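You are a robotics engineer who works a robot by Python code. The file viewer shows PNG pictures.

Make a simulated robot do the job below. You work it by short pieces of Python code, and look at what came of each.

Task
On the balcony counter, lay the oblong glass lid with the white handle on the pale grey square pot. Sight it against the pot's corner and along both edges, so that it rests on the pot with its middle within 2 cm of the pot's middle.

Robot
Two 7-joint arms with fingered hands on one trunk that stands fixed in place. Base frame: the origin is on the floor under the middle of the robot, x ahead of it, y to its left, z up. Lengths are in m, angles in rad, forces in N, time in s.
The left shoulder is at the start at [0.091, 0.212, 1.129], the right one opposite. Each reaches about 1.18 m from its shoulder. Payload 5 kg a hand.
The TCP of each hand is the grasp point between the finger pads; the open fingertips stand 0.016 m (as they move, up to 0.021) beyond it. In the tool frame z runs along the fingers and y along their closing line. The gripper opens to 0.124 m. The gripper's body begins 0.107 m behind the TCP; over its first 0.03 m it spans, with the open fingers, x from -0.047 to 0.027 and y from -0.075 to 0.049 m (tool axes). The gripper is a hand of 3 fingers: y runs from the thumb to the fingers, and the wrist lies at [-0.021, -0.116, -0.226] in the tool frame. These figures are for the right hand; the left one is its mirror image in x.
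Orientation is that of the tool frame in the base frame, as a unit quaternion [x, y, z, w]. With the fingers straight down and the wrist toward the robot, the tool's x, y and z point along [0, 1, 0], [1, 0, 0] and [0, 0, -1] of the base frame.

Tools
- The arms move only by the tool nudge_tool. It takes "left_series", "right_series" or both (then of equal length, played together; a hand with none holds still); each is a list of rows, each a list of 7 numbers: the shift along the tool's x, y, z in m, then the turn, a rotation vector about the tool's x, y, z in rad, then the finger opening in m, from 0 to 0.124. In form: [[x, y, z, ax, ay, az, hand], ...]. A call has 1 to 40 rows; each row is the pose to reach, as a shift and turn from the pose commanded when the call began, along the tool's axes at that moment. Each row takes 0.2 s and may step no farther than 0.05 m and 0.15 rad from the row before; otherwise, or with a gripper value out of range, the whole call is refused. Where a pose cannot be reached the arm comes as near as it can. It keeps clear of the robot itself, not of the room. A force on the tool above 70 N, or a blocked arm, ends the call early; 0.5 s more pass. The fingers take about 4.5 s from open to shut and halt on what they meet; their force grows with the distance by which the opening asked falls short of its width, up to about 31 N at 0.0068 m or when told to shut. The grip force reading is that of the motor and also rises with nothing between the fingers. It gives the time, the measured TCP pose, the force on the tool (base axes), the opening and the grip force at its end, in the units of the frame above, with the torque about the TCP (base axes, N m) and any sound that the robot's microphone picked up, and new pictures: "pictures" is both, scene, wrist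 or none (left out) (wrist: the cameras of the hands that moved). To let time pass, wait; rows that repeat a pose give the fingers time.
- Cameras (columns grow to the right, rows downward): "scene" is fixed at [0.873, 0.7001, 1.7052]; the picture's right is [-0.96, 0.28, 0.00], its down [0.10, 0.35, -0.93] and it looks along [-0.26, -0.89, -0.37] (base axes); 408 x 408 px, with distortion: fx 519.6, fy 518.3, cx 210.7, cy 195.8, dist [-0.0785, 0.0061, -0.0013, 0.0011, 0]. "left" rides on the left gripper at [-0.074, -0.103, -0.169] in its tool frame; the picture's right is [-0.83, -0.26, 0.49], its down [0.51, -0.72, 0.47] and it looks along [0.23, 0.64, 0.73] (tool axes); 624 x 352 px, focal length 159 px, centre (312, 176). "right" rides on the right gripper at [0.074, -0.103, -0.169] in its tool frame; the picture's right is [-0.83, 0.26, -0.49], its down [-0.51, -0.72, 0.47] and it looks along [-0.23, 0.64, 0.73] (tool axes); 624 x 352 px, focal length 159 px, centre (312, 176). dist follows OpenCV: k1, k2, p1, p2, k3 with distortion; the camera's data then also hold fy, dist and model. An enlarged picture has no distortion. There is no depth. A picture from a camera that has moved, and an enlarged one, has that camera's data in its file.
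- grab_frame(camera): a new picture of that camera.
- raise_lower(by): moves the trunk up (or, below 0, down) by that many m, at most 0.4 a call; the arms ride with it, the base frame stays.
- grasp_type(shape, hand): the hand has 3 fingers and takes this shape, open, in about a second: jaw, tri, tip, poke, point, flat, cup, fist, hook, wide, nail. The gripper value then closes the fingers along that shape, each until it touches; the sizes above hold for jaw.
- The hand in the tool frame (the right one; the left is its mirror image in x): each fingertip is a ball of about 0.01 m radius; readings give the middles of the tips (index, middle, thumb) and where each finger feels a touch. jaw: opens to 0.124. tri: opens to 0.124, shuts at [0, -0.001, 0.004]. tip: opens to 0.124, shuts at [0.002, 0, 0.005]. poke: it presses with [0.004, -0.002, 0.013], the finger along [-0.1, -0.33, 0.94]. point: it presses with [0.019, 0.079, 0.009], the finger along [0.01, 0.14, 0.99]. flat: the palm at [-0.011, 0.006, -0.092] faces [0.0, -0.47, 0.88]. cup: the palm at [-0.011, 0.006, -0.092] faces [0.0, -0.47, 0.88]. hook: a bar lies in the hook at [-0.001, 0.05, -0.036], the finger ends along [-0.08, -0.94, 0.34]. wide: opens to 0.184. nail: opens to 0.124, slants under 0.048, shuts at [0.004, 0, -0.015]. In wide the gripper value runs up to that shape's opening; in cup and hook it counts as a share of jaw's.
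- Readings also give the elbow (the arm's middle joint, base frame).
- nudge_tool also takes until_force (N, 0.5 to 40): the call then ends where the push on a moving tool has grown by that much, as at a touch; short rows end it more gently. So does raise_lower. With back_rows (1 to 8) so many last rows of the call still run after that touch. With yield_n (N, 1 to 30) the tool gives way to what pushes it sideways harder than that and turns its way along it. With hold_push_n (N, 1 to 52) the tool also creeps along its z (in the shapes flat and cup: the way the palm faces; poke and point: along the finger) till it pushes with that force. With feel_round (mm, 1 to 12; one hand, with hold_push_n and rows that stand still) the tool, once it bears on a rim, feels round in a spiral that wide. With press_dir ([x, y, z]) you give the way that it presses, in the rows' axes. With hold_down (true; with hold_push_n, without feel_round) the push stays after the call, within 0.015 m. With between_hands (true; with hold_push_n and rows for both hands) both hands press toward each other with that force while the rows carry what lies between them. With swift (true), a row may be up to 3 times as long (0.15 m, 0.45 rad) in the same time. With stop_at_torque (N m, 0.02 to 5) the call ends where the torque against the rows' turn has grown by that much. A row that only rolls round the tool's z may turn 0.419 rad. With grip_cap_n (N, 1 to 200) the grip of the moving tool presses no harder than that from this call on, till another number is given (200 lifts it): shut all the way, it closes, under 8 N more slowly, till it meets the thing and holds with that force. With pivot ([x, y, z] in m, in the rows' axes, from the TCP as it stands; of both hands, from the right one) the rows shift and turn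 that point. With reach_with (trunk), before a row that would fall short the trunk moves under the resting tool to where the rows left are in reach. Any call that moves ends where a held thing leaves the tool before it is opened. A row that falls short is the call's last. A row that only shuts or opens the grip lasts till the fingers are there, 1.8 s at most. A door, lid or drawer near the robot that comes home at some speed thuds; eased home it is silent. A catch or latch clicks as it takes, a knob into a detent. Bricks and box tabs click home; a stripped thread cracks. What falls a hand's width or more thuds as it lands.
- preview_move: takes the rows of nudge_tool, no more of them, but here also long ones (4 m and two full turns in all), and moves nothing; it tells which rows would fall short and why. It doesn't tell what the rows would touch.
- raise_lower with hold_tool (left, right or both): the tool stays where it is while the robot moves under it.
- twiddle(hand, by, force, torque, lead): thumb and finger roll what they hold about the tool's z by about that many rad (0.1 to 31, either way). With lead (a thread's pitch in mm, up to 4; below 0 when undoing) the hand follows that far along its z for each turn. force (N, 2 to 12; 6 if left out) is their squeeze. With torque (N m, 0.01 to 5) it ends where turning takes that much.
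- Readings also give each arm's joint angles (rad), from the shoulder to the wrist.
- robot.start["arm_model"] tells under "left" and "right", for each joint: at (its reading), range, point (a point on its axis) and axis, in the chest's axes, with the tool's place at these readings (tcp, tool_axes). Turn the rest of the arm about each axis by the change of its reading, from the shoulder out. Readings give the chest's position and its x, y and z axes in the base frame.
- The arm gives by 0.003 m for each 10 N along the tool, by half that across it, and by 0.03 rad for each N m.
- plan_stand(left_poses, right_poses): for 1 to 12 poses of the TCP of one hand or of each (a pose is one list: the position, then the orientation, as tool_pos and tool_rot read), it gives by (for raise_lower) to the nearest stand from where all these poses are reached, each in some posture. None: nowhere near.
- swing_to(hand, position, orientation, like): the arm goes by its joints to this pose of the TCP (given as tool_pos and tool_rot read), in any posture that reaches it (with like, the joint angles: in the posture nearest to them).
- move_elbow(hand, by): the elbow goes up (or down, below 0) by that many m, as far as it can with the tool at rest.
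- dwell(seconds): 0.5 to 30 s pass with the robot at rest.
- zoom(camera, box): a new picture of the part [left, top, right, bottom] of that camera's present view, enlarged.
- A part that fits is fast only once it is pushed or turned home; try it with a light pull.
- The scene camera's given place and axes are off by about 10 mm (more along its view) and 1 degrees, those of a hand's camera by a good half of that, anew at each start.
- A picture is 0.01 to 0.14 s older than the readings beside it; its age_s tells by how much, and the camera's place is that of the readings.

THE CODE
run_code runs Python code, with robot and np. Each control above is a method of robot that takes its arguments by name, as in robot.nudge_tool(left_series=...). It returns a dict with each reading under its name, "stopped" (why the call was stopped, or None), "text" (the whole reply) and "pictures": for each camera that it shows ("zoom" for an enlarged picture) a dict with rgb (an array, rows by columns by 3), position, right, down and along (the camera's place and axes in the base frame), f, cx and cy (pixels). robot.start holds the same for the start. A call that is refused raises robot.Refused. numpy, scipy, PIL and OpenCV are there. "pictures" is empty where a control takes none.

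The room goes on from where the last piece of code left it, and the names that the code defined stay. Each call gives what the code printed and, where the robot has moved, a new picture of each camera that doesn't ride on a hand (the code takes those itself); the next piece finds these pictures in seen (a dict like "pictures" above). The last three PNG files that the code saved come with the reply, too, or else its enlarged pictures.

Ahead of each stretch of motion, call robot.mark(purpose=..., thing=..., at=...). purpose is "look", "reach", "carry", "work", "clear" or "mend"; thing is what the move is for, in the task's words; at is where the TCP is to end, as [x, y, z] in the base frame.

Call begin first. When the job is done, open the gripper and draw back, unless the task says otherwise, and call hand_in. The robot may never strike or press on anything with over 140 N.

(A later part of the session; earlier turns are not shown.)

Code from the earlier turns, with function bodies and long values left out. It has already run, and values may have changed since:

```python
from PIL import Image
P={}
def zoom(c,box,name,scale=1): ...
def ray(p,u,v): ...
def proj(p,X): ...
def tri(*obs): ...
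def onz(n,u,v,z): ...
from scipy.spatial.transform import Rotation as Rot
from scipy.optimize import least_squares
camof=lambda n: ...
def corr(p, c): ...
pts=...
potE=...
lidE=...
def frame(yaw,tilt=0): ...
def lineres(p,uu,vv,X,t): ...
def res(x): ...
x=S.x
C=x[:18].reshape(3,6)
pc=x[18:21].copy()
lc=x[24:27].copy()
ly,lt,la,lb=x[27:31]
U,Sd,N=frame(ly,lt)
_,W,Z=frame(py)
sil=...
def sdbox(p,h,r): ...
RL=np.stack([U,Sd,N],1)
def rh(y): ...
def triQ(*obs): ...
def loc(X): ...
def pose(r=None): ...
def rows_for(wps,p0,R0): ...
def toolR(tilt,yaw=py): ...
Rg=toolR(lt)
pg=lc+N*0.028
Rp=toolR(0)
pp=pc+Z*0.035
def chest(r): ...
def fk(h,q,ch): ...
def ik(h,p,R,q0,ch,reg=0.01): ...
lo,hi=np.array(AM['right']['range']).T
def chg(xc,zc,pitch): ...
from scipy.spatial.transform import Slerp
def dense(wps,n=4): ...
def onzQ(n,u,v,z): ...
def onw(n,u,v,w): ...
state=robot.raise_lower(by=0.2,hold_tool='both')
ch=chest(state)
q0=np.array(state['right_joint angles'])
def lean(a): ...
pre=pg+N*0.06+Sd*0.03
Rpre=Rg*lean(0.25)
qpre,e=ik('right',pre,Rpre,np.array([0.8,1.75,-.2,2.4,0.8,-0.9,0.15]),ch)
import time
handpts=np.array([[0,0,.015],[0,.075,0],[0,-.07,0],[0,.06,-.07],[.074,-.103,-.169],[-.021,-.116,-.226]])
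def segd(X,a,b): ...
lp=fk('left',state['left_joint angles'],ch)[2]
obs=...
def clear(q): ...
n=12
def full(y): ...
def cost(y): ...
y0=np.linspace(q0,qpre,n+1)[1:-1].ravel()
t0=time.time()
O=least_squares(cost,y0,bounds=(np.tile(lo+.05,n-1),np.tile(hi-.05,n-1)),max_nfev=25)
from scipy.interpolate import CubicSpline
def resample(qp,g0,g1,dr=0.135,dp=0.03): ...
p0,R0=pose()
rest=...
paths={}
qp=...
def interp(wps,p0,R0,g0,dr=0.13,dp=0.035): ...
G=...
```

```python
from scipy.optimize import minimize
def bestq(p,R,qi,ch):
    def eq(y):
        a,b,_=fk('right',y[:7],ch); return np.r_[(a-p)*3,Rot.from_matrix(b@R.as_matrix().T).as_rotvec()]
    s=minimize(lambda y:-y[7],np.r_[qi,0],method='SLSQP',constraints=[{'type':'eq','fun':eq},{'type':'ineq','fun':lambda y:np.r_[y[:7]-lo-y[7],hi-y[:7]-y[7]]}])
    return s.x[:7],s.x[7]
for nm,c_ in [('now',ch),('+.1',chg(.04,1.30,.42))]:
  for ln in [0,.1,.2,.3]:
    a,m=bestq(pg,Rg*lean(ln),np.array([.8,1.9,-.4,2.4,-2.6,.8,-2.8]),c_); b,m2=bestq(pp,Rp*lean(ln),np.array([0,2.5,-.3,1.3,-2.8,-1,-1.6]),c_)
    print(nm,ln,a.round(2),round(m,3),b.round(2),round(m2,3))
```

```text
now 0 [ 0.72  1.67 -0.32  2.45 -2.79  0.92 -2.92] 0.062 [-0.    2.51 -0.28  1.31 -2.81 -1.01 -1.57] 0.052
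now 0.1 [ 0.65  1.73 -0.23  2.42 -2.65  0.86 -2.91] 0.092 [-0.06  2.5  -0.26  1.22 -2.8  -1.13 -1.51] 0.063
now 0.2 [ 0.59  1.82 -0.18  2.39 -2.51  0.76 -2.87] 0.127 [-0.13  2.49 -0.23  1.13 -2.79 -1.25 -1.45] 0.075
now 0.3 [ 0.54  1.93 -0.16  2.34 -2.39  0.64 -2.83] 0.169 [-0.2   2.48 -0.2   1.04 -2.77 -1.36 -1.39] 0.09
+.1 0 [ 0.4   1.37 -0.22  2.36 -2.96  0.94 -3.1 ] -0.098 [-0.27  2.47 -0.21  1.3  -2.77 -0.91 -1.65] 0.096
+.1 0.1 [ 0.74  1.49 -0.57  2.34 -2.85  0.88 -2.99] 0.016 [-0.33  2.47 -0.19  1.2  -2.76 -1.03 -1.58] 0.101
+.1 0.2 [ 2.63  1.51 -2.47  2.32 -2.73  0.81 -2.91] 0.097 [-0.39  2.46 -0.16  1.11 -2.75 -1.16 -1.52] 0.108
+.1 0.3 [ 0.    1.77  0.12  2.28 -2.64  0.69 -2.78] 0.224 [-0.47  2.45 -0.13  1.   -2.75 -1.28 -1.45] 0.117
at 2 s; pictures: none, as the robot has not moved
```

```python
gu,gs=np.meshgrid(np.linspace(-.139,.139,9),np.linspace(-.12,.12,13)); lidgrid=np.stack([gu.ravel(),gs.ravel(),np.full(gu.size,-.005)],1)
RC=np.stack([U,W,Z],1)
def lidclear(X):
    L=(X-np.r_[pc[:2],0])@RC
    return np.array([sdbox(L-[0,0,1.0],np.array([.141,.122,.094]),.001).min(),sdbox(L-[0,0,1.05],np.array([.178,.045,.025]),.001).min(),
      (L[:,2]-.915).min(),segd(X,obs[0][0],obs[0][1]).min()-.015,sdbox(L-[.29,-.186,1.1],np.array([.095,.10,.22]),.001).min(),(.15-L[:,1]).min()])
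def plan_carry(pg_,Rg_,lc_,RL_,pe,Re,qg,qe,n=14,mg=.05,y0=None):
    Lt=Rg_.inv().apply(lc_+lidgrid@RL_.T-pg_)
    c0=lidclear(lc_+lidgrid@RL_.T); want=np.array([.025,.025,.03,.03,.03,.02])
    need=np.array([np.minimum(want,c0+np.array([.008,.01,.02,.01,.01,.01])*k) for k in range(1,n)])
    def fl(y): return np.vstack([qg,y.reshape(-1,7),qe])
    def cs(y):
        q=fl(y); F=[fk('right',k,ch) for k in q]; T=np.array([f[0] for f in F]); Rr=np.array([f[1] for f in F])
        c=np.array([lidclear(f[0]+Lt@f[1].T) for f in F[1:-1]])
        return np.r_[(np.diff(q,axis=0)*.6).ravel(),(np.diff(q,2,axis=0)*1.5).ravel(),(np.diff(T,axis=0)*8).ravel(),(np.diff(T,2,axis=0)*15).ravel(),(np.diff(Rr,axis=0)*1.5).ravel(),(np.minimum(c-need,0)*60).ravel()]
    if y0 is None: y0=np.clip(np.linspace(qg,qe,n+1)[1:-1],lo+mg+1e-3,hi-mg-1e-3).ravel()
    O=least_squares(cs,y0,bounds=(np.tile(lo+mg,n-1),np.tile(hi-mg,n-1)),max_nfev=40)
    return fl(O.x),Lt
ln=0.15; G=lean(ln); pe=pp+Z*.03
qg,_=bestq(pg,Rg*G,np.array([.8,1.9,-.4,2.4,-2.6,.8,-2.8]),ch); qe,_=bestq(pe,Rp*G,np.array([0,2.5,-.3,1.3,-2.8,-1,-1.6]),ch)
t0=time.time(); qc,Lt=plan_carry(pg,Rg*G,lc,RL,pe,Rp*G,qg,qe,mg=.07); print(time.time()-t0)
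carry=[]
for q in qc:
    a,b,pt=fk('right',q,ch); print(q.round(2),loc(a).round(3),'y',(b[:,1]@RC).round(2),lidclear(a+Lt@b.T).round(3)); carry.append((a,Rot.from_matrix(b),.07))
w=interp([(pre,Rpre,.07),(pg,Rg*G,.07)],p0,R0,.124,.145,.045); print(len(w))
print(robot.preview_move(right_series=rows_for(w+carry[1:]+[(pp,Rp*G,.07),(pp+Z*.04,Rp*G,.07)],p0,R0))['text'])
```

```text
4.736143112182617
[ 0.62  1.77 -0.2   2.4  -2.58  0.81 -2.89] [ 0.03  -0.185  1.037] y [1. 0. 0.] [-0.004  0.071  0.001  0.06   0.026  0.247]
[ 0.62  1.92 -0.2   2.37 -2.43  0.68 -2.82] [ 0.026 -0.186  1.056] y [1.   0.01 0.01] [0.002 0.072 0.022 0.056 0.028 0.239]
[ 0.63  2.06 -0.2   2.33 -2.27  0.56 -2.76] [ 0.024 -0.18   1.086] y [1.   0.06 0.05] [0.006 0.077 0.051 0.048 0.024 0.22 ]
[ 0.63  2.17 -0.21  2.25 -2.09  0.44 -2.75] [ 0.019 -0.163  1.112] y [0.99 0.13 0.1 ] [0.007 0.074 0.077 0.045 0.02  0.188]
[ 0.57  2.25 -0.18  2.2  -1.94  0.45 -2.63] [ 0.015 -0.155  1.115] y [0.94 0.32 0.1 ] [-0.004  0.051  0.089  0.058  0.015  0.152]
[ 0.61  2.15 -0.19  2.19 -2.11  0.59 -2.21] [ 0.002 -0.131  1.11 ] y [0.77 0.59 0.23] [-0.014  0.027  0.083  0.072  0.013  0.105]
[ 0.33  2.24 -0.35  2.12 -2.26  0.24 -1.57] [-0.02  -0.149  0.958] y [0.56 0.82 0.05] [-0.027  0.092  0.002  0.187  0.037  0.115]
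[ 0.16  2.28 -0.32  1.8  -2.62 -0.36 -1.12] [ 0.012 -0.091  0.994] y [0.69 0.72 0.06] [-0.06   0.033  0.005  0.122  0.01   0.065]
[ 0.35  2.28 -0.29  1.56 -2.67 -0.73 -1.15] [ 0.01  -0.038  1.204] y [0.77 0.53 0.35] [-0.001  0.018  0.178  0.077  0.021  0.014]
[ 0.41  2.15 -0.24  1.48 -2.62 -0.86 -1.35] [-0.001 -0.031  1.254] y [0.74 0.36 0.57] [0.029 0.048 0.208 0.093 0.042 0.019]
[ 0.34  2.28 -0.31  1.47 -2.54 -0.91 -1.42] [-0.003 -0.03   1.243] y [0.8  0.33 0.5 ] [0.033 0.052 0.212 0.082 0.034 0.02 ]
[ 0.24  2.36 -0.31  1.41 -2.59 -0.99 -1.38] [-0.002 -0.027  1.22 ] y [0.88 0.29 0.37] [0.027 0.046 0.206 0.071 0.031 0.022]
[ 0.14  2.41 -0.28  1.33 -2.69 -1.06 -1.38] [-0.001 -0.021  1.196] y [0.95 0.2  0.24] [0.029 0.048 0.207 0.061 0.033 0.027]
[ 0.04  2.45 -0.25  1.25 -2.77 -1.14 -1.4 ] [-0.    -0.012  1.175] y [0.99 0.1  0.12] [0.029 0.049 0.207 0.057 0.043 0.029]
[-0.07  2.51 -0.25  1.15 -2.8  -1.23 -1.45] [-0.    -0.     1.155] y [1. 0. 0.] [0.028 0.047 0.207 0.061 0.056 0.03 ]
12
every row is in reach
right fingertips at the last pose, as now bent (base frame): [[0.787, -0.527, 1.163], [0.805, -0.544, 1.158], [0.692, -0.635, 1.164]]
at 2 s; pictures: scene
```

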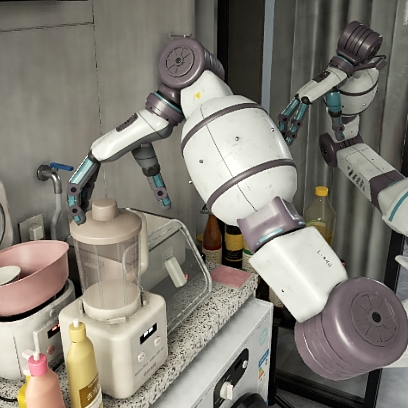

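```python
def init_carry(pg_,pe,qg,qe,n=14,mg=.05):
    ys=[]
    for t in np.linspace(0,1,n+1)[1:-1]:
        b1=pg_+Z*.16-U*.03; b2=pe+Z*.06-W*.06
        p=(1-t)**3*pg_+3*t*(1-t)**2*b1+3*t*t*(1-t)*b2+t**3*pe
        ql=qg+(qe-qg)*t
        s=least_squares(lambda q:np.r_[(fk('right',q,ch)[0]-p)*30,q-ql],np.clip(ql,lo+mg+2e-3,hi-mg-2e-3),bounds=(lo+mg+1e-3,hi-mg-1e-3)); ys.append(s.x)
    return np.ravel(ys)
qc,Lt=plan_carry(pg,Rg*G,lc,RL,pe,Rp*G,qg,qe,mg=.05,y0=init_carry(pg,pe,qg,qe))
carry=[]
for q in qc:
    a,b,pt=fk('right',q,ch); print(q.round(2),loc(a).round(3),'y',(b[:,1]@RC).round(2),lidclear(a+Lt@b.T).round(3)); carry.append((a,Rot.from_matrix(b),.07))
print(robot.preview_move(right_series=rows_for(w+carry[1:]+[(pp,Rp*G,.07),(pp+Z*.04,Rp*G,.07)],p0,R0))['text'])
```

```text
[ 0.62  1.77 -0.2   2.4  -2.58  0.81 -2.89] [ 0.03  -0.185  1.037] y [1. 0. 0.] [-0.004  0.071  0.001  0.06   0.026  0.247]
[ 0.68  1.93 -0.26  2.4  -2.53  0.69 -2.77] [ 0.02  -0.183  1.065] y [1.   0.01 0.03] [0.004 0.079 0.027 0.051 0.032 0.24 ]
[ 0.73  2.07 -0.32  2.38 -2.51  0.55 -2.64] [ 0.009 -0.179  1.093] y [1.   0.03 0.07] [0.012 0.087 0.05  0.044 0.038 0.231]
[ 0.76  2.19 -0.38  2.35 -2.51  0.4  -2.52] [-0.002 -0.174  1.118] y [0.99 0.04 0.12] [0.02  0.092 0.071 0.038 0.044 0.222]
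[ 0.79  2.29 -0.43  2.31 -2.54  0.23 -2.4 ] [-0.013 -0.167  1.141] y [0.99 0.04 0.16] [0.025 0.093 0.091 0.033 0.051 0.211]
[ 0.79  2.36 -0.47  2.24 -2.58  0.05 -2.27] [-0.023 -0.156  1.16 ] y [0.98 0.03 0.21] [0.025 0.089 0.108 0.031 0.057 0.197]
[ 0.76  2.4  -0.49  2.15 -2.64 -0.14 -2.14] [-0.03  -0.143  1.175] y [0.97 0.02 0.24] [0.025 0.084 0.125 0.034 0.064 0.18 ]
[ 0.7   2.43 -0.5   2.04 -2.69 -0.32 -2.02] [-0.035 -0.127  1.186] y [0.97 0.01 0.26] [0.025 0.077 0.141 0.039 0.07  0.16 ]
[ 0.63  2.43 -0.48  1.91 -2.74 -0.49 -1.89] [-0.037 -0.109  1.192] y [ 0.97 -0.    0.26] [0.025 0.07  0.156 0.042 0.075 0.138]
[ 0.53  2.43 -0.44  1.79 -2.78 -0.65 -1.78] [-0.037 -0.09   1.195] y [ 0.97 -0.    0.25] [0.025 0.065 0.17  0.044 0.078 0.116]
[ 0.42  2.43 -0.4   1.66 -2.81 -0.78 -1.69] [-0.033 -0.071  1.192] y [ 0.98 -0.    0.21] [0.026 0.059 0.181 0.045 0.078 0.096]
[ 0.31  2.44 -0.35  1.54 -2.81 -0.9  -1.62] [-0.027 -0.052  1.186] y [0.98 0.01 0.17] [0.025 0.056 0.19  0.046 0.075 0.077]
[ 0.18  2.46 -0.31  1.41 -2.81 -1.02 -1.55] [-0.019 -0.034  1.178] y [0.99 0.01 0.12] [0.025 0.051 0.197 0.048 0.07  0.06 ]
[ 0.06  2.48 -0.27  1.28 -2.81 -1.12 -1.5 ] [-0.01  -0.017  1.167] y [1.   0.   0.07] [0.025 0.048 0.202 0.053 0.063 0.044]
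[-0.07  2.51 -0.25  1.15 -2.8  -1.23 -1.45] [-0.    -0.     1.155] y [1. 0. 0.] [0.028 0.047 0.207 0.061 0.056 0.03 ]
every row is in reach
right fingertips at the last pose, as now bent (base frame): [[0.787, -0.527, 1.163], [0.805, -0.544, 1.158], [0.692, -0.635, 1.164]]
at 2 s; pictures: scene
```

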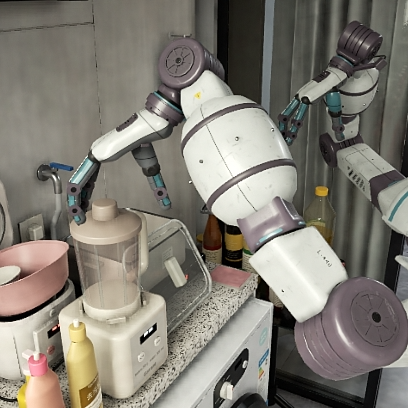

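```python
def ease(a,A,ga,b,B,gb,m):
    sl=Slerp([0,1],Rot.concatenate([A,B])); out=[]
    for k in range(1,m+1):
        t=k/m; s=.5*t+.5*(3*t*t-2*t**3); out.append((a+(b-a)*s,sl(s),ga+(gb-ga)*t))
    return out
p0,R0=pose()
w=ease(p0,R0,.124,pre,Rpre,.066,14)
pv=robot.preview_move(right_series=rows_for(w+ease(pre,Rpre,.066,pg,Rg*G,.06,4)+carry[1:]+[(pp,Rp*G,.07)],p0,R0))['text']; print(pv)
if pv.startswith('every'):
    robot.mark(purpose='reach',thing='oblong glass lid with the white handle',at=[float(v) for v in pre])
    state=robot.nudge_tool(right_series=rows_for(w,p0,R0),pictures='wrist'); print(state['text'])
    P['r1']=state['pictures']['right']; P['r1']['scale']=2
    Image.fromarray(P['r1']['rgb']).resize((1248,704),Image.LANCZOS).save('r1.png')
```

```text
every row is in reach
right fingertips at the last pose, as now bent (base frame): [[0.787, -0.527, 1.123], [0.805, -0.544, 1.118], [0.692, -0.635, 1.124]]
clock: 5.8
left_tool_pos: [0.8006, -0.1034, 1.3657]
left_tool_rot: [0.707, 0.708, 0.0, 0.0]
left_ft_force: [0.0, -0.8, -0.2]
left_wrist_torque: [-0.04, 0.01, 0.0]
left_gripper_width: 0.1235
left_grasp_force: 0.0
left_shape: jaw
left_fingertips: [[-0.0092, 0.0706, 0.0031], [0.0153, 0.071, 0.0049], [-0.0001, -0.0719, 0.0024]]
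left_joint angles: [2.258, 0.073, -0.86, 1.285, 0.857, -1.981, 0.878]
left_elbow: [0.5498, 0.2198, 1.3005]
right_tool_pos: [0.6077, -0.4066, 1.093]
right_tool_rot: [0.352, 0.85, -0.15, 0.361]
right_ft_force: [0.5, -0.6, -0.4]
right_wrist_torque: [-0.03, 0.03, 0.03]
right_gripper_width: 0.0623
right_grasp_force: 0.0
right_shape: jaw
right_fingertips: [[0.0081, 0.0405, 0.005], [-0.0154, 0.0418, 0.0053], [0.0006, -0.0398, 0.0037]]
right_joint angles: [0.728, 1.803, -0.12, 2.433, -2.243, 0.869, -3.009]
right_elbow: [0.095, -0.6784, 1.3078]
right joints allow a turn about the tool's z of: [0.349, -0.349]
trunk travel left (down, up): [-0.391, 0.173]
chest position: [0.0632, 0.0007, 1.2066]
chest axes: [[0.8641, 0.0, -0.5033], [0.0, 1.0, -0.0001], [0.5033, 0.0001, 0.8641]]
at 6 s; pictures: scene, r1.png
```

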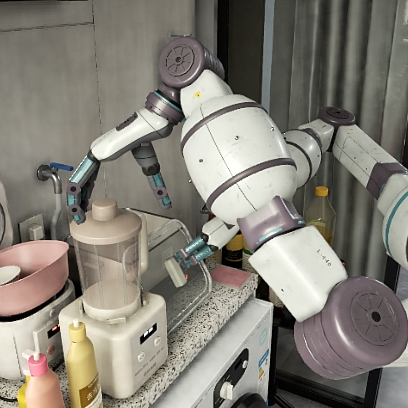

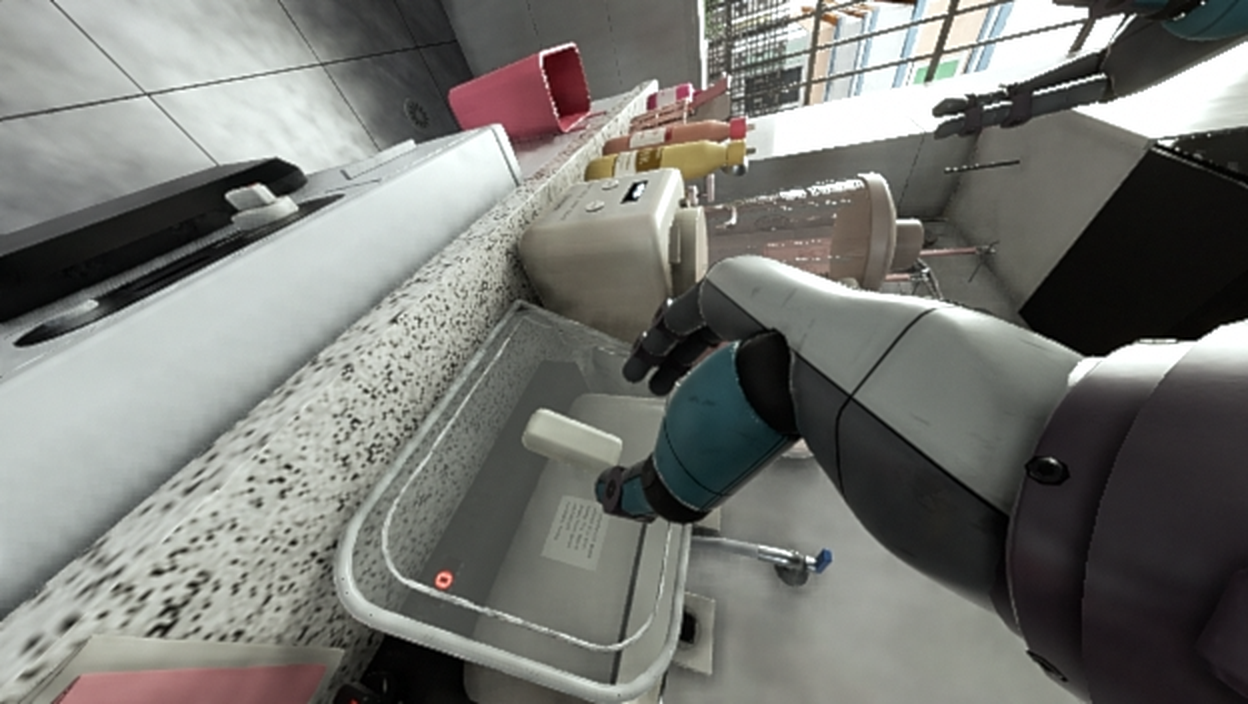

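```python
zoom('right',[245,165,345,265],'zr8',2)
zoom('right',[160,215,360,352],'zr9',2)
zoom('scene',[150,225,225,300],'zs6',2)
```

```text
zr8 (352, 624, 3) {'position': array([ 0.4119, -0.3565,  1.1567]), 'right': array([0.3427, 0.0291, 0.9389]), 'down': array([-0.0235, -0.9989,  0.0395]), 'along': array([ 0.9391, -0.0357, -0.3417]), 'f': 560.8, 'cx': 371.8, 'cy': 38.7, 'age_s': 0.107, 'scale': 2}
zr9 (352, 624, 3) {'position': array([ 0.4119, -0.3565,  1.1567]), 'right': array([0.3427, 0.0291, 0.9389]), 'down': array([-0.0235, -0.9989,  0.0395]), 'along': array([ 0.9391, -0.0357, -0.3417]), 'f': 409.3, 'cx': 445.6, 'cy': -100.2, 'age_s': 0.107, 'scale': 2}
zs6 (408, 408, 3) {'position': array([0.873 , 0.7001, 1.7052]), 'right': array([-0.9594,  0.2819,  0.    ]), 'down': array([ 0.1033,  0.3516, -0.9305]), 'along': array([-0.2623, -0.8927, -0.3664]), 'f': 2799.9, 'cx': 329.6, 'cy': -158.0, 'age_s': 0.101, 'scale': 2}
at 6 s; pictures: zr8.png, zr9.png, zs6.png
```

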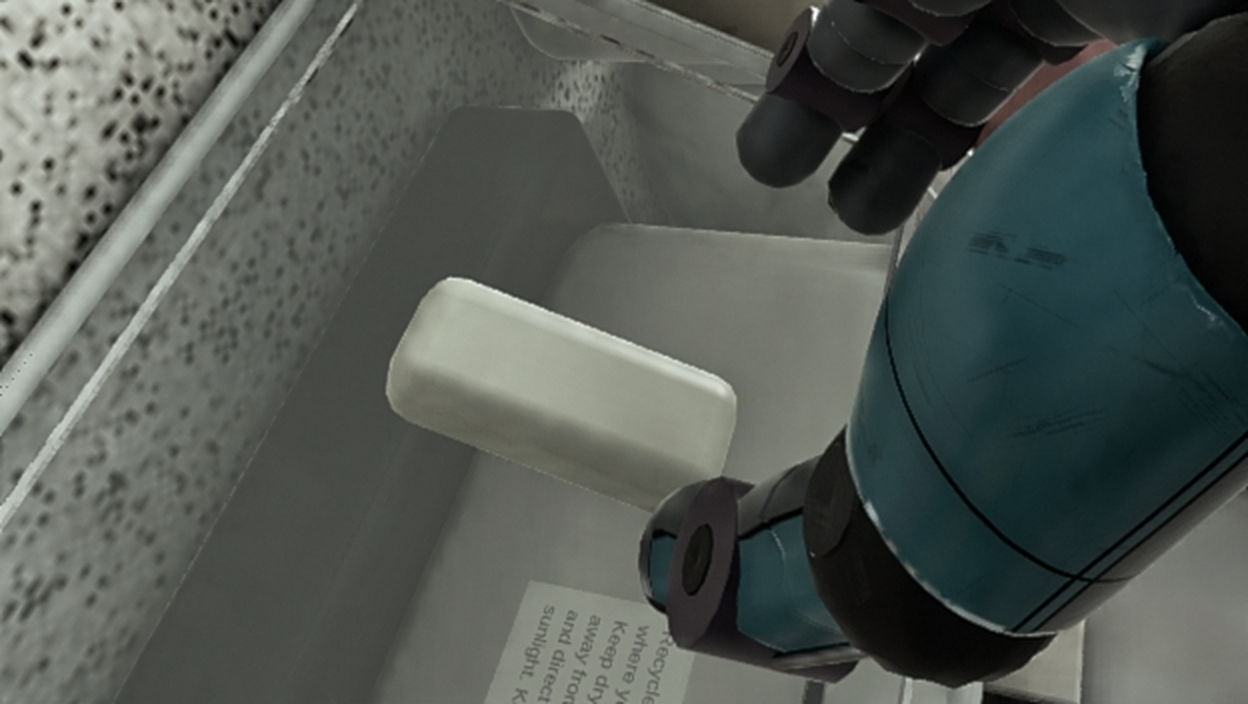

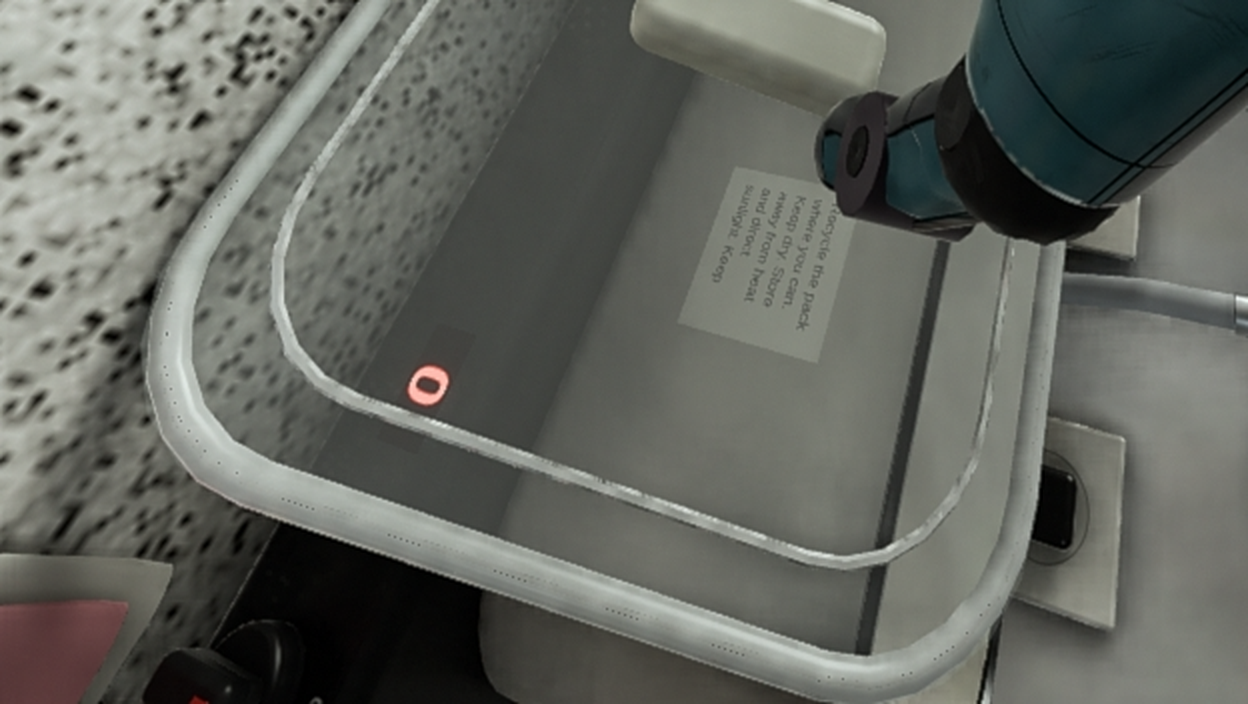

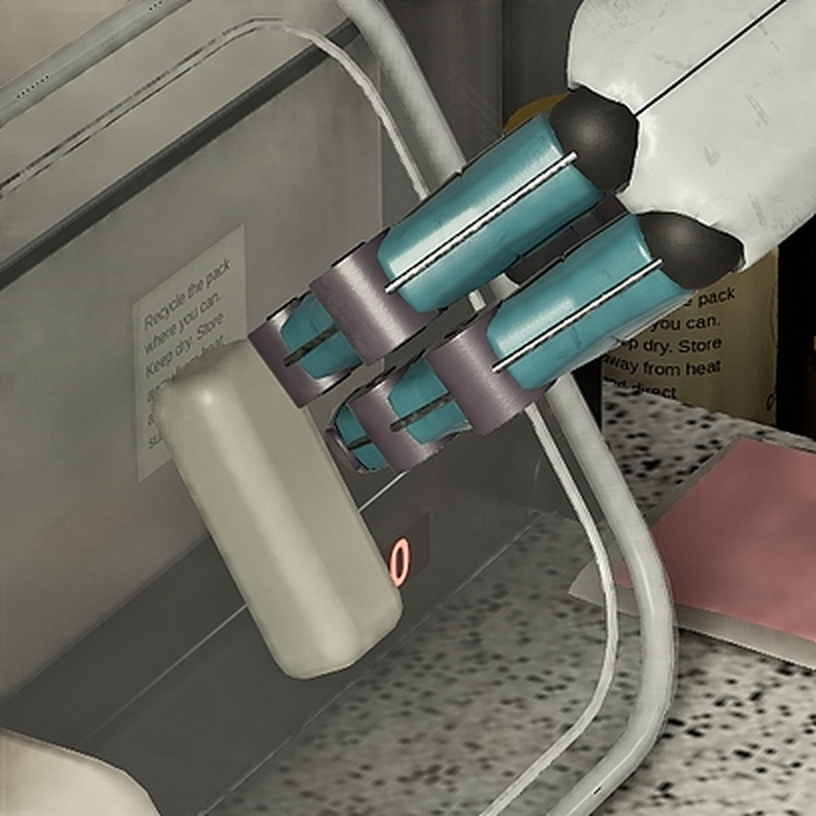

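```python
pts[0].append(('zr9',428,385)); pts[1].append(('zr9',735,167)); pts[2].append(('zr9',817,362)); pts.append([('zr2',781,504),('zr9',678,321)]); pts[5].append(('zr9',173,563))
potE['front']+=[('zr9',941,260),('zr9',864,630)]
lidE['bot']+=[('zr9',355,25),('zr9',232,192),('zr8',280,25),('zr8',20,372)]
lidE['right']+=[('zr9',300,497),('zr9',740,647)]
lidE['top']+=[('zr9',1047,270),('zr9',1031,430)]
p1,R1=pose(); tips=p1+R1.apply(state['right_fingertips'])
known=[('zr8',779,146,tips[0]),('zr8',871,193,tips[1])]
print(proj(corr(P['zr8'],C[2]),tips),proj(P['zr8'],tips),proj(corr(P['zs6'],C[0]),tips))
def res2(x):
    C=x[:18].reshape(3,6); r=list(res(x))
    for n,u,v,X in known:
        o,d=ray(corr(P[n],C[camof(n)]),u,v); r+=list(np.cross(d,X-o)/0.001)
    return np.array(r)
S=least_squares(res2,x,loss='soft_l1'); x=S.x; sd=np.sqrt(np.diag(np.linalg.inv(S.jac.T@S.jac)))
print(x[:18].reshape(3,6)); print('pot',x[18:24],sd[18:24]); print('lid',x[24:],sd[24:]); print(np.abs(S.fun).max())
C=x[:18].reshape(3,6); Q={n:corr(P[n],C[camof(n)]) for n in P}
pc=x[18:21].copy(); py,pa,pb=x[21:24]; lc=x[24:27].copy(); ly,lt,la,lb=x[27:31]
UL,Sd,N=frame(ly,lt); U,W,Z=frame(py); RL=np.stack([UL,Sd,N],1); RC=np.stack([U,W,Z],1)
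sil['zr8']=[(520,297),(690,366),(452,277),(410,320),(387,380),(400,415),(480,450),(630,503),(736,400),(727,455)]
H=least_squares(lambda y:rh(y/1000),[0,0,18,15,40,12,6],bounds=([-10,-10,0,8,20,8,2],[10,10,50,30,60,30,8]),jac='3-point'); print(H.x,H.fun.round(1))
X,e=triQ(('zr2',323,216),('zl2',70,379)); print('inner corner',(X-lc)@RL)
print('tips in lid frame',(tips-lc)@RL)
```

```text
[[779.5279 138.8211]
 [869.1561 187.6198]
 [705.7175 520.7281]] [[778.7732 134.6486]
 [869.2674 184.6979]
 [702.0596 522.3192]] [[349.9758 436.7465]
 [282.7992 355.3813]
 [515.3493 260.9488]]
[[-0.0029  0.0004  0.0022 -0.0061 -0.0058 -0.0057]
 [ 0.0005 -0.0005  0.0029  0.006  -0.0026 -0.0084]
 [-0.0003 -0.0026 -0.0021 -0.0009  0.001   0.0053]]
pot [ 0.7466 -0.5855  1.0881  0.7866  0.1369  0.119 ] [0.0039 0.0021 0.0015 0.0086 0.0016 0.0011]
lid [ 0.6529 -0.4505  1.0203  0.7879  1.05    0.1347  0.1152] [0.0032 0.0014 0.0019 0.0069 0.0121 0.0008 0.0009]
2.242706193315737
[ 0.407   0.229  18.2138 15.7544 39.5344 12.3316  7.2987] [-0.8 -0.3 -0.2 -0.2 -0.  -1.7 -1.2 -0.9 -0.3 -0.6  0.  -0.  -0.6 -0.6
  0.1  0.9  0.4  0.2  0.5  0.2  0.7  0.6  0.2  0.1  0.4  1.   0.7  0.5
  0.1  0.1 -0.7 -0.7 -0.  -0.1  0.2  1.   0.3 -0.2  0.8]
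inner corner [ 0.116  -0.0998  0.004 ]
tips in lid frame [[ 0.0398  0.0226  0.0878]
 [ 0.041   0.0454  0.0818]
 [-0.0405  0.0302  0.0875]]
at 6 s; pictures: none, as the robot has not moved
```

```python
ch=chest(state); ln=0.11; G=lean(ln)
Rg=toolR(lt,ly); Rp=toolR(0,py); pg=lc+N*0.0245+UL*0.0002-Sd*0.001; pp=pc+Z*0.033; pe=pp+Z*.03
qg,m1=bestq(pg,Rg*G,qg,ch); qe,m2=bestq(pe,Rp*G,qe,ch)
qc,Lt=plan_carry(pg,Rg*G,lc,RL,pe,Rp*G,qg,qe,mg=.05,y0=np.clip(qc[1:-1],lo+.052,hi-.052).ravel())
carry=[(lambda f:(f[0],Rot.from_matrix(f[1]),.05))(fk('right',q,ch)) for q in qc]
w=ease(pre,Rpre,.066,pg,Rg*G,.05,6)
pv=robot.preview_move(right_series=rows_for(w+carry[1:]+[(pp,Rp*G,.05)],pre,Rpre))['text']; print(m1,m2,pv)
if pv.startswith('every'):
    robot.mark(purpose='reach',thing='oblong glass lid with the white handle',at=[float(v) for v in pg])
    state=robot.nudge_tool(right_series=rows_for(w,pre,Rpre),until_force=4); print(state['text'])
    p1,R1=pose(); print(pg,p1-pg,(R1*(Rg*G).inv()).as_rotvec(),(p1+R1.apply(state['right_fingertips'])-lc)@RL)
    zoom('right',[250,140,370,260],'zr10',2); zoom('scene',[150,225,225,300],'zs7',2)
```

```text
0.11303700985930812 0.05502538510079652 every row is in reach
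right fingertips at the last pose, as now bent (base frame): [[0.77, -0.552, 1.118], [0.787, -0.567, 1.115], [0.719, -0.615, 1.118]]
clock: 9.3
left_tool_pos: [0.8005, -0.1035, 1.3659]
left_tool_rot: [0.707, 0.708, 0.0, 0.0]
left_ft_force: [-0.5, 0.0, -0.5]
left_wrist_torque: [-0.03, 0.01, 0.0]
left_gripper_width: 0.1235
left_grasp_force: 0.1
left_shape: jaw
left_fingertips: [[-0.0092, 0.0706, 0.0031], [0.0153, 0.071, 0.0049], [-0.0001, -0.0719, 0.0024]]
left_joint angles: [2.26, 0.073, -0.86, 1.285, 0.857, -1.981, 0.876]
left_elbow: [0.5476, 0.2195, 1.298]
right_tool_pos: [0.6377, -0.4377, 1.0321]
right_tool_rot: [0.342, 0.824, -0.174, 0.417]
right_ft_force: [-0.1, 1.0, -0.3]
right_wrist_torque: [0.01, 0.0, -0.02]
right_gripper_width: 0.0498
right_grasp_force: 0.1
right_shape: jaw
right_fingertips: [[0.0081, 0.0356, 0.0053], [-0.0153, 0.035, 0.0053], [-0.0005, -0.0354, 0.0039]]
right_joint angles: [0.522, 1.819, -0.155, 2.396, -2.676, 0.794, -2.801]
right_elbow: [0.1156, -0.6792, 1.3075]
right joints allow a turn about the tool's z of: [0.175, -0.698]
trunk travel left (down, up): [-0.391, 0.173]
chest position: [0.0633, 0.0007, 1.2058]
chest axes: [[0.8637, 0.0, -0.504], [0.0, 1.0, -0.0001], [0.504, 0.0, 0.8637]]
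[ 0.6376 -0.435   1.0317] [ 0.0001 -0.0027  0.0004] [ 0.0006  0.0028 -0.0047] [[ 0.034  -0.0083  0.0185]
 [ 0.0333  0.015   0.0159]
 [-0.037   0.0004  0.0193]]
zr10 (352, 624, 3) {'position': array([ 0.4391, -0.3816,  1.0736]), 'right': array([0.2546, 0.1192, 0.9597]), 'down': array([-0.0318, -0.9908,  0.1315]), 'along': array([ 0.9665, -0.064 , -0.2485]), 'f': 467.3, 'cx': 317.9, 'cy': 105.6, 'age_s': 0.098, 'scale': 2}
zs7 (408, 408, 3) {'position': array([0.873 , 0.7001, 1.7052]), 'right': array([-0.9594,  0.2819,  0.    ]), 'down': array([ 0.1033,  0.3516, -0.9305]), 'along': array([-0.2623, -0.8927, -0.3664]), 'f': 2799.9, 'cx': 329.6, 'cy': -158.0, 'age_s': 0.091, 'scale': 2}
at 9 s; pictures: scene, zr10.png, zs7.png
```

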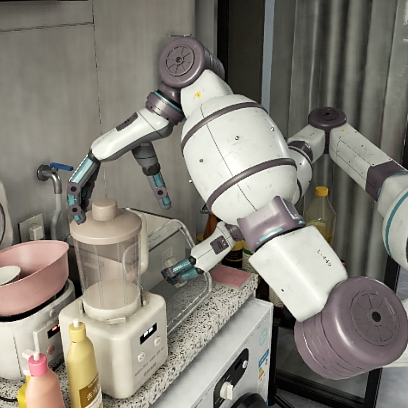

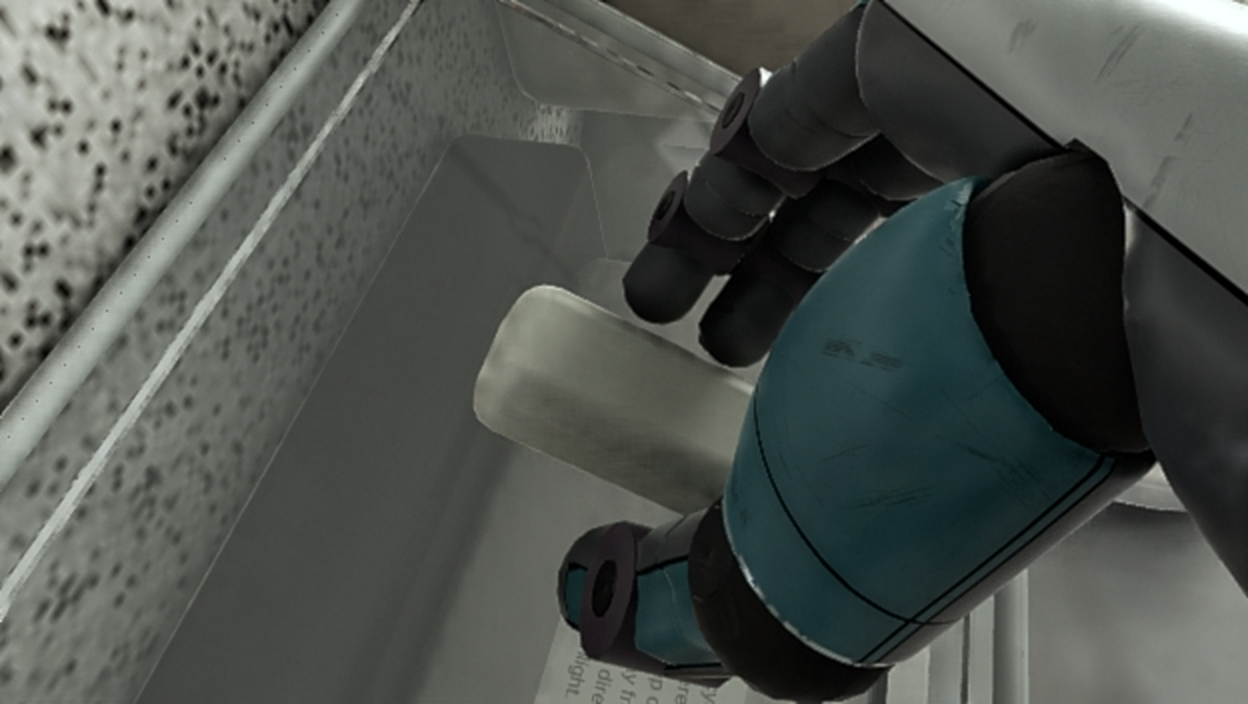

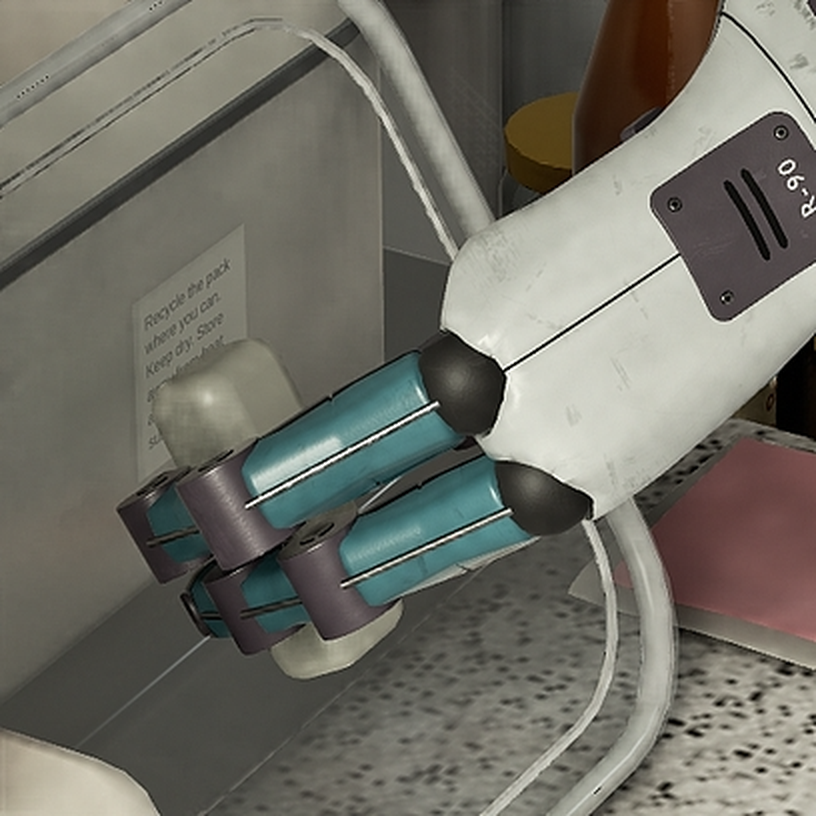

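```python
state=robot.nudge_tool(right_series=[[0,.0015,0,0,0,0,0.0]]*3); print(state['text'])
p1,R1=pose(); print((p1+R1.apply(state['right_fingertips'])-lc)@RL)
zoom('right',[150,110,400,352],'zr11',2); zoom('scene',[150,225,225,300],'zs8',2)
```

```text
clock: 10.4
left_tool_pos: [0.8003, -0.1034, 1.366]
left_tool_rot: [0.707, 0.708, 0.0, 0.0]
left_ft_force: [-0.1, -0.5, 0.3]
left_mean force: [0.13, 0.11, 0.22]
left_wrist_torque: [0.0, -0.01, -0.01]
left_gripper_width: 0.1235
left_grasp_force: 0.0
left_shape: jaw
left_fingertips: [[-0.0092, 0.0706, 0.0031], [0.0153, 0.071, 0.0049], [-0.0001, -0.0719, 0.0024]]
left_joint angles: [2.26, 0.073, -0.86, 1.285, 0.857, -1.981, 0.876]
left_elbow: [0.5476, 0.2195, 1.298]
right_tool_pos: [0.6407, -0.4346, 1.0318]
right_tool_rot: [0.342, 0.824, -0.174, 0.417]
right_ft_force: [-0.5, 0.4, -0.1]
right_mean force: [-0.06, 0.79, 0.23]
right_wrist_torque: [-0.04, 0.01, 0.01]
right_gripper_width: 0.0269
right_grasp_force: 20.9
right_shape: jaw
right_fingertips: [[0.008, 0.0253, 0.0048], [-0.0156, 0.0251, 0.0046], [0.0006, -0.0254, 0.0044]]
right_touch: [[0.0078, 0.016, 0.006], [-0.0164, 0.0154, 0.0047], [0.0002, -0.0157, 0.0037]]
right_joint angles: [0.508, 1.815, -0.141, 2.396, -2.674, 0.798, -2.805]
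right_elbow: [0.1203, -0.6751, 1.3052]
right joints allow a turn about the tool's z of: [0.349, -0.698]
trunk travel left (down, up): [-0.391, 0.173]
chest position: [0.0632, 0.0008, 1.2058]
chest axes: [[0.8637, -0.0001, -0.504], [0.0, 1.0, -0.0002], [0.504, 0.0001, 0.8637]]
[[ 0.028  -0.0084  0.0189]
 [ 0.0277  0.0151  0.0165]
 [-0.0227 -0.001   0.0187]]
zr11 (352, 624, 3) {'position': array([ 0.4382, -0.38  ,  1.0741]), 'right': array([0.2545, 0.1196, 0.9597]), 'down': array([-0.0302, -0.9908,  0.1315]), 'along': array([ 0.9666, -0.0625, -0.2485]), 'f': 231.7, 'cx': 365.8, 'cy': 96.0, 'age_s': 0.095, 'scale': 2}
zs8 (408, 408, 3) {'position': array([0.873 , 0.7001, 1.7052]), 'right': array([-0.9594,  0.2819,  0.    ]), 'down': array([ 0.1033,  0.3516, -0.9305]), 'along': array([-0.2623, -0.8927, -0.3664]), 'f': 2799.9, 'cx': 329.6, 'cy': -158.0, 'age_s': 0.088, 'scale': 2}
at 10 s; pictures: scene, zr11.png, zs8.png
```

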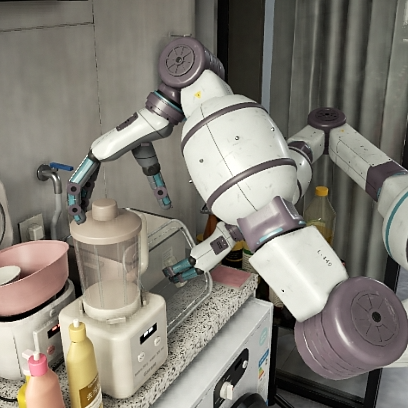

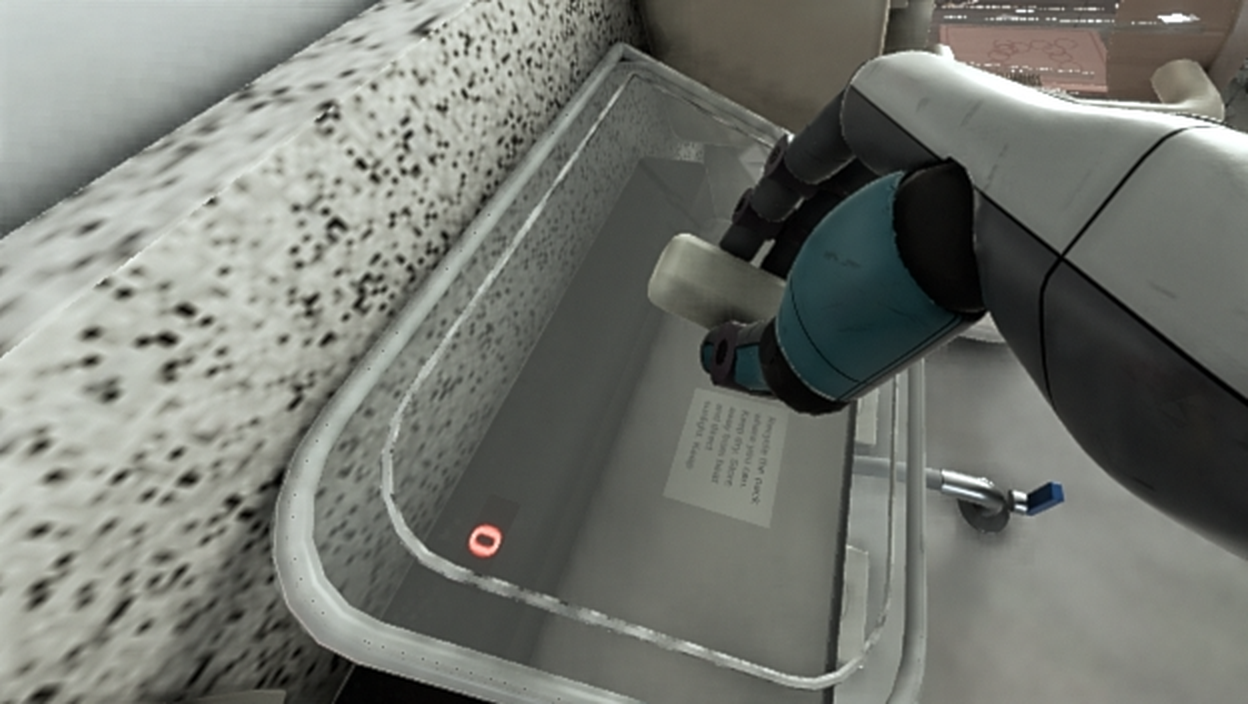

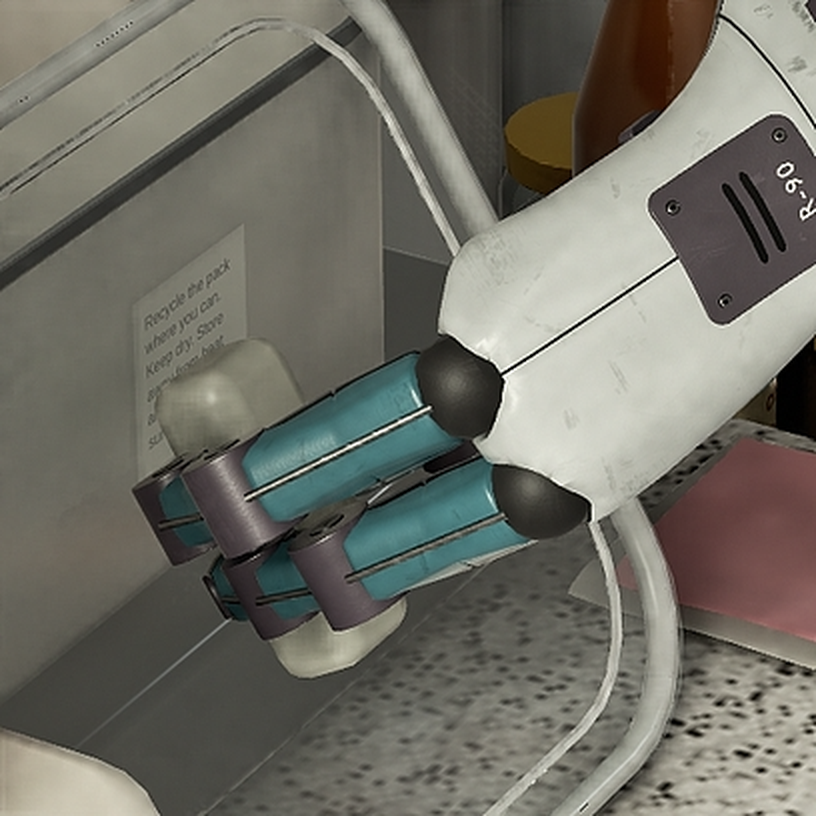

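```python
Rc=Rg*G; pcmd=pg+Rc.apply([0,.0015,0])
cs=CubicSpline(np.linspace(0,1,len(qc)),qc)
def at(t):
    a,b,_=fk('right',cs(t),ch); return (a,Rot.from_matrix(b),0.0)
tsA=[0.012,0.035,0.065,0.095,0.12]; tsB=list(0.12+0.88*np.cumsum(np.r_[.5,np.ones(18),.7,.4])/19.6)
A=[at(t) for t in tsA]; B=[at(t) for t in tsB]
pv=robot.preview_move(right_series=rows_for(A+B+[(pp,Rp*G,0)],pcmd,Rc))['text']; print(pv)
if pv.startswith('every'):
    robot.mark(purpose='carry',thing='oblong glass lid with the white handle',at=[float(v) for v in pp])
    state=robot.nudge_tool(right_series=rows_for(A,pcmd,Rc)); pcmd,Rc=A[-1][:2]
    print('\n'.join(l for l in state['text'].split('\n') if not l.startswith('left')),state['stopped'],pcmd)
    zoom('right',[150,110,400,352],'zr12',2); zoom('scene',[110,170,270,330],'zs9',2)
```

```text
every row is in reach
right fingertips at the last pose, as now bent (base frame): [[0.759, -0.563, 1.118], [0.776, -0.58, 1.115], [0.729, -0.604, 1.118]]
clock: 11.9
right_tool_pos: [0.625, -0.4495, 1.0758]
right_tool_rot: [0.371, 0.836, -0.134, 0.381]
right_ft_force: [-0.1, 0.2, -5.8]
right_wrist_torque: [-0.01, 0.06, 0.01]
right_gripper_width: 0.0237
right_grasp_force: 30.7
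right_shape: jaw
right_fingertips: [[0.008, 0.0228, 0.0045], [-0.0152, 0.0235, 0.0052], [0.0022, -0.023, 0.0027]]
right_touch: [[0.0081, 0.0169, 0.0054], [-0.0147, 0.016, 0.0045], [0.0016, -0.0143, 0.0051]]
right_joint angles: [0.735, 1.974, -0.312, 2.377, -2.482, 0.616, -2.747]
right_elbow: [0.0735, -0.6554, 1.3776]
right joints allow a turn about the tool's z of: [0.524, -0.524]
trunk travel left (down, up): [-0.391, 0.173]
chest position: [0.0636, 0.0004, 1.2058]
chest axes: [[0.8635, 0.0, -0.5044], [0.0001, 1.0, 0.0002], [0.5044, -0.0002, 0.8635]] None [ 0.6248 -0.4466  1.0764]
zr12 (352, 624, 3) {'position': array([ 0.4261, -0.3958,  1.1307]), 'right': array([ 0.2864, -0.0025,  0.9581]), 'down': array([-0.0465, -0.9989,  0.0114]), 'along': array([ 0.957 , -0.0478, -0.2862]), 'f': 231.7, 'cx': 365.8, 'cy': 96.0, 'age_s': 0.091, 'scale': 2}
zs9 (408, 408, 3) {'position': array([0.873 , 0.7001, 1.7052]), 'right': array([-0.9594,  0.2819,  0.    ]), 'down': array([ 0.1033,  0.3516, -0.9305]), 'along': array([-0.2623, -0.8927, -0.3664]), 'f': 1310.2, 'cx': 257.0, 'cy': 65.3, 'age_s': 0.084, 'scale': 2}
at 12 s; pictures: scene, zr12.png, zs9.png
```

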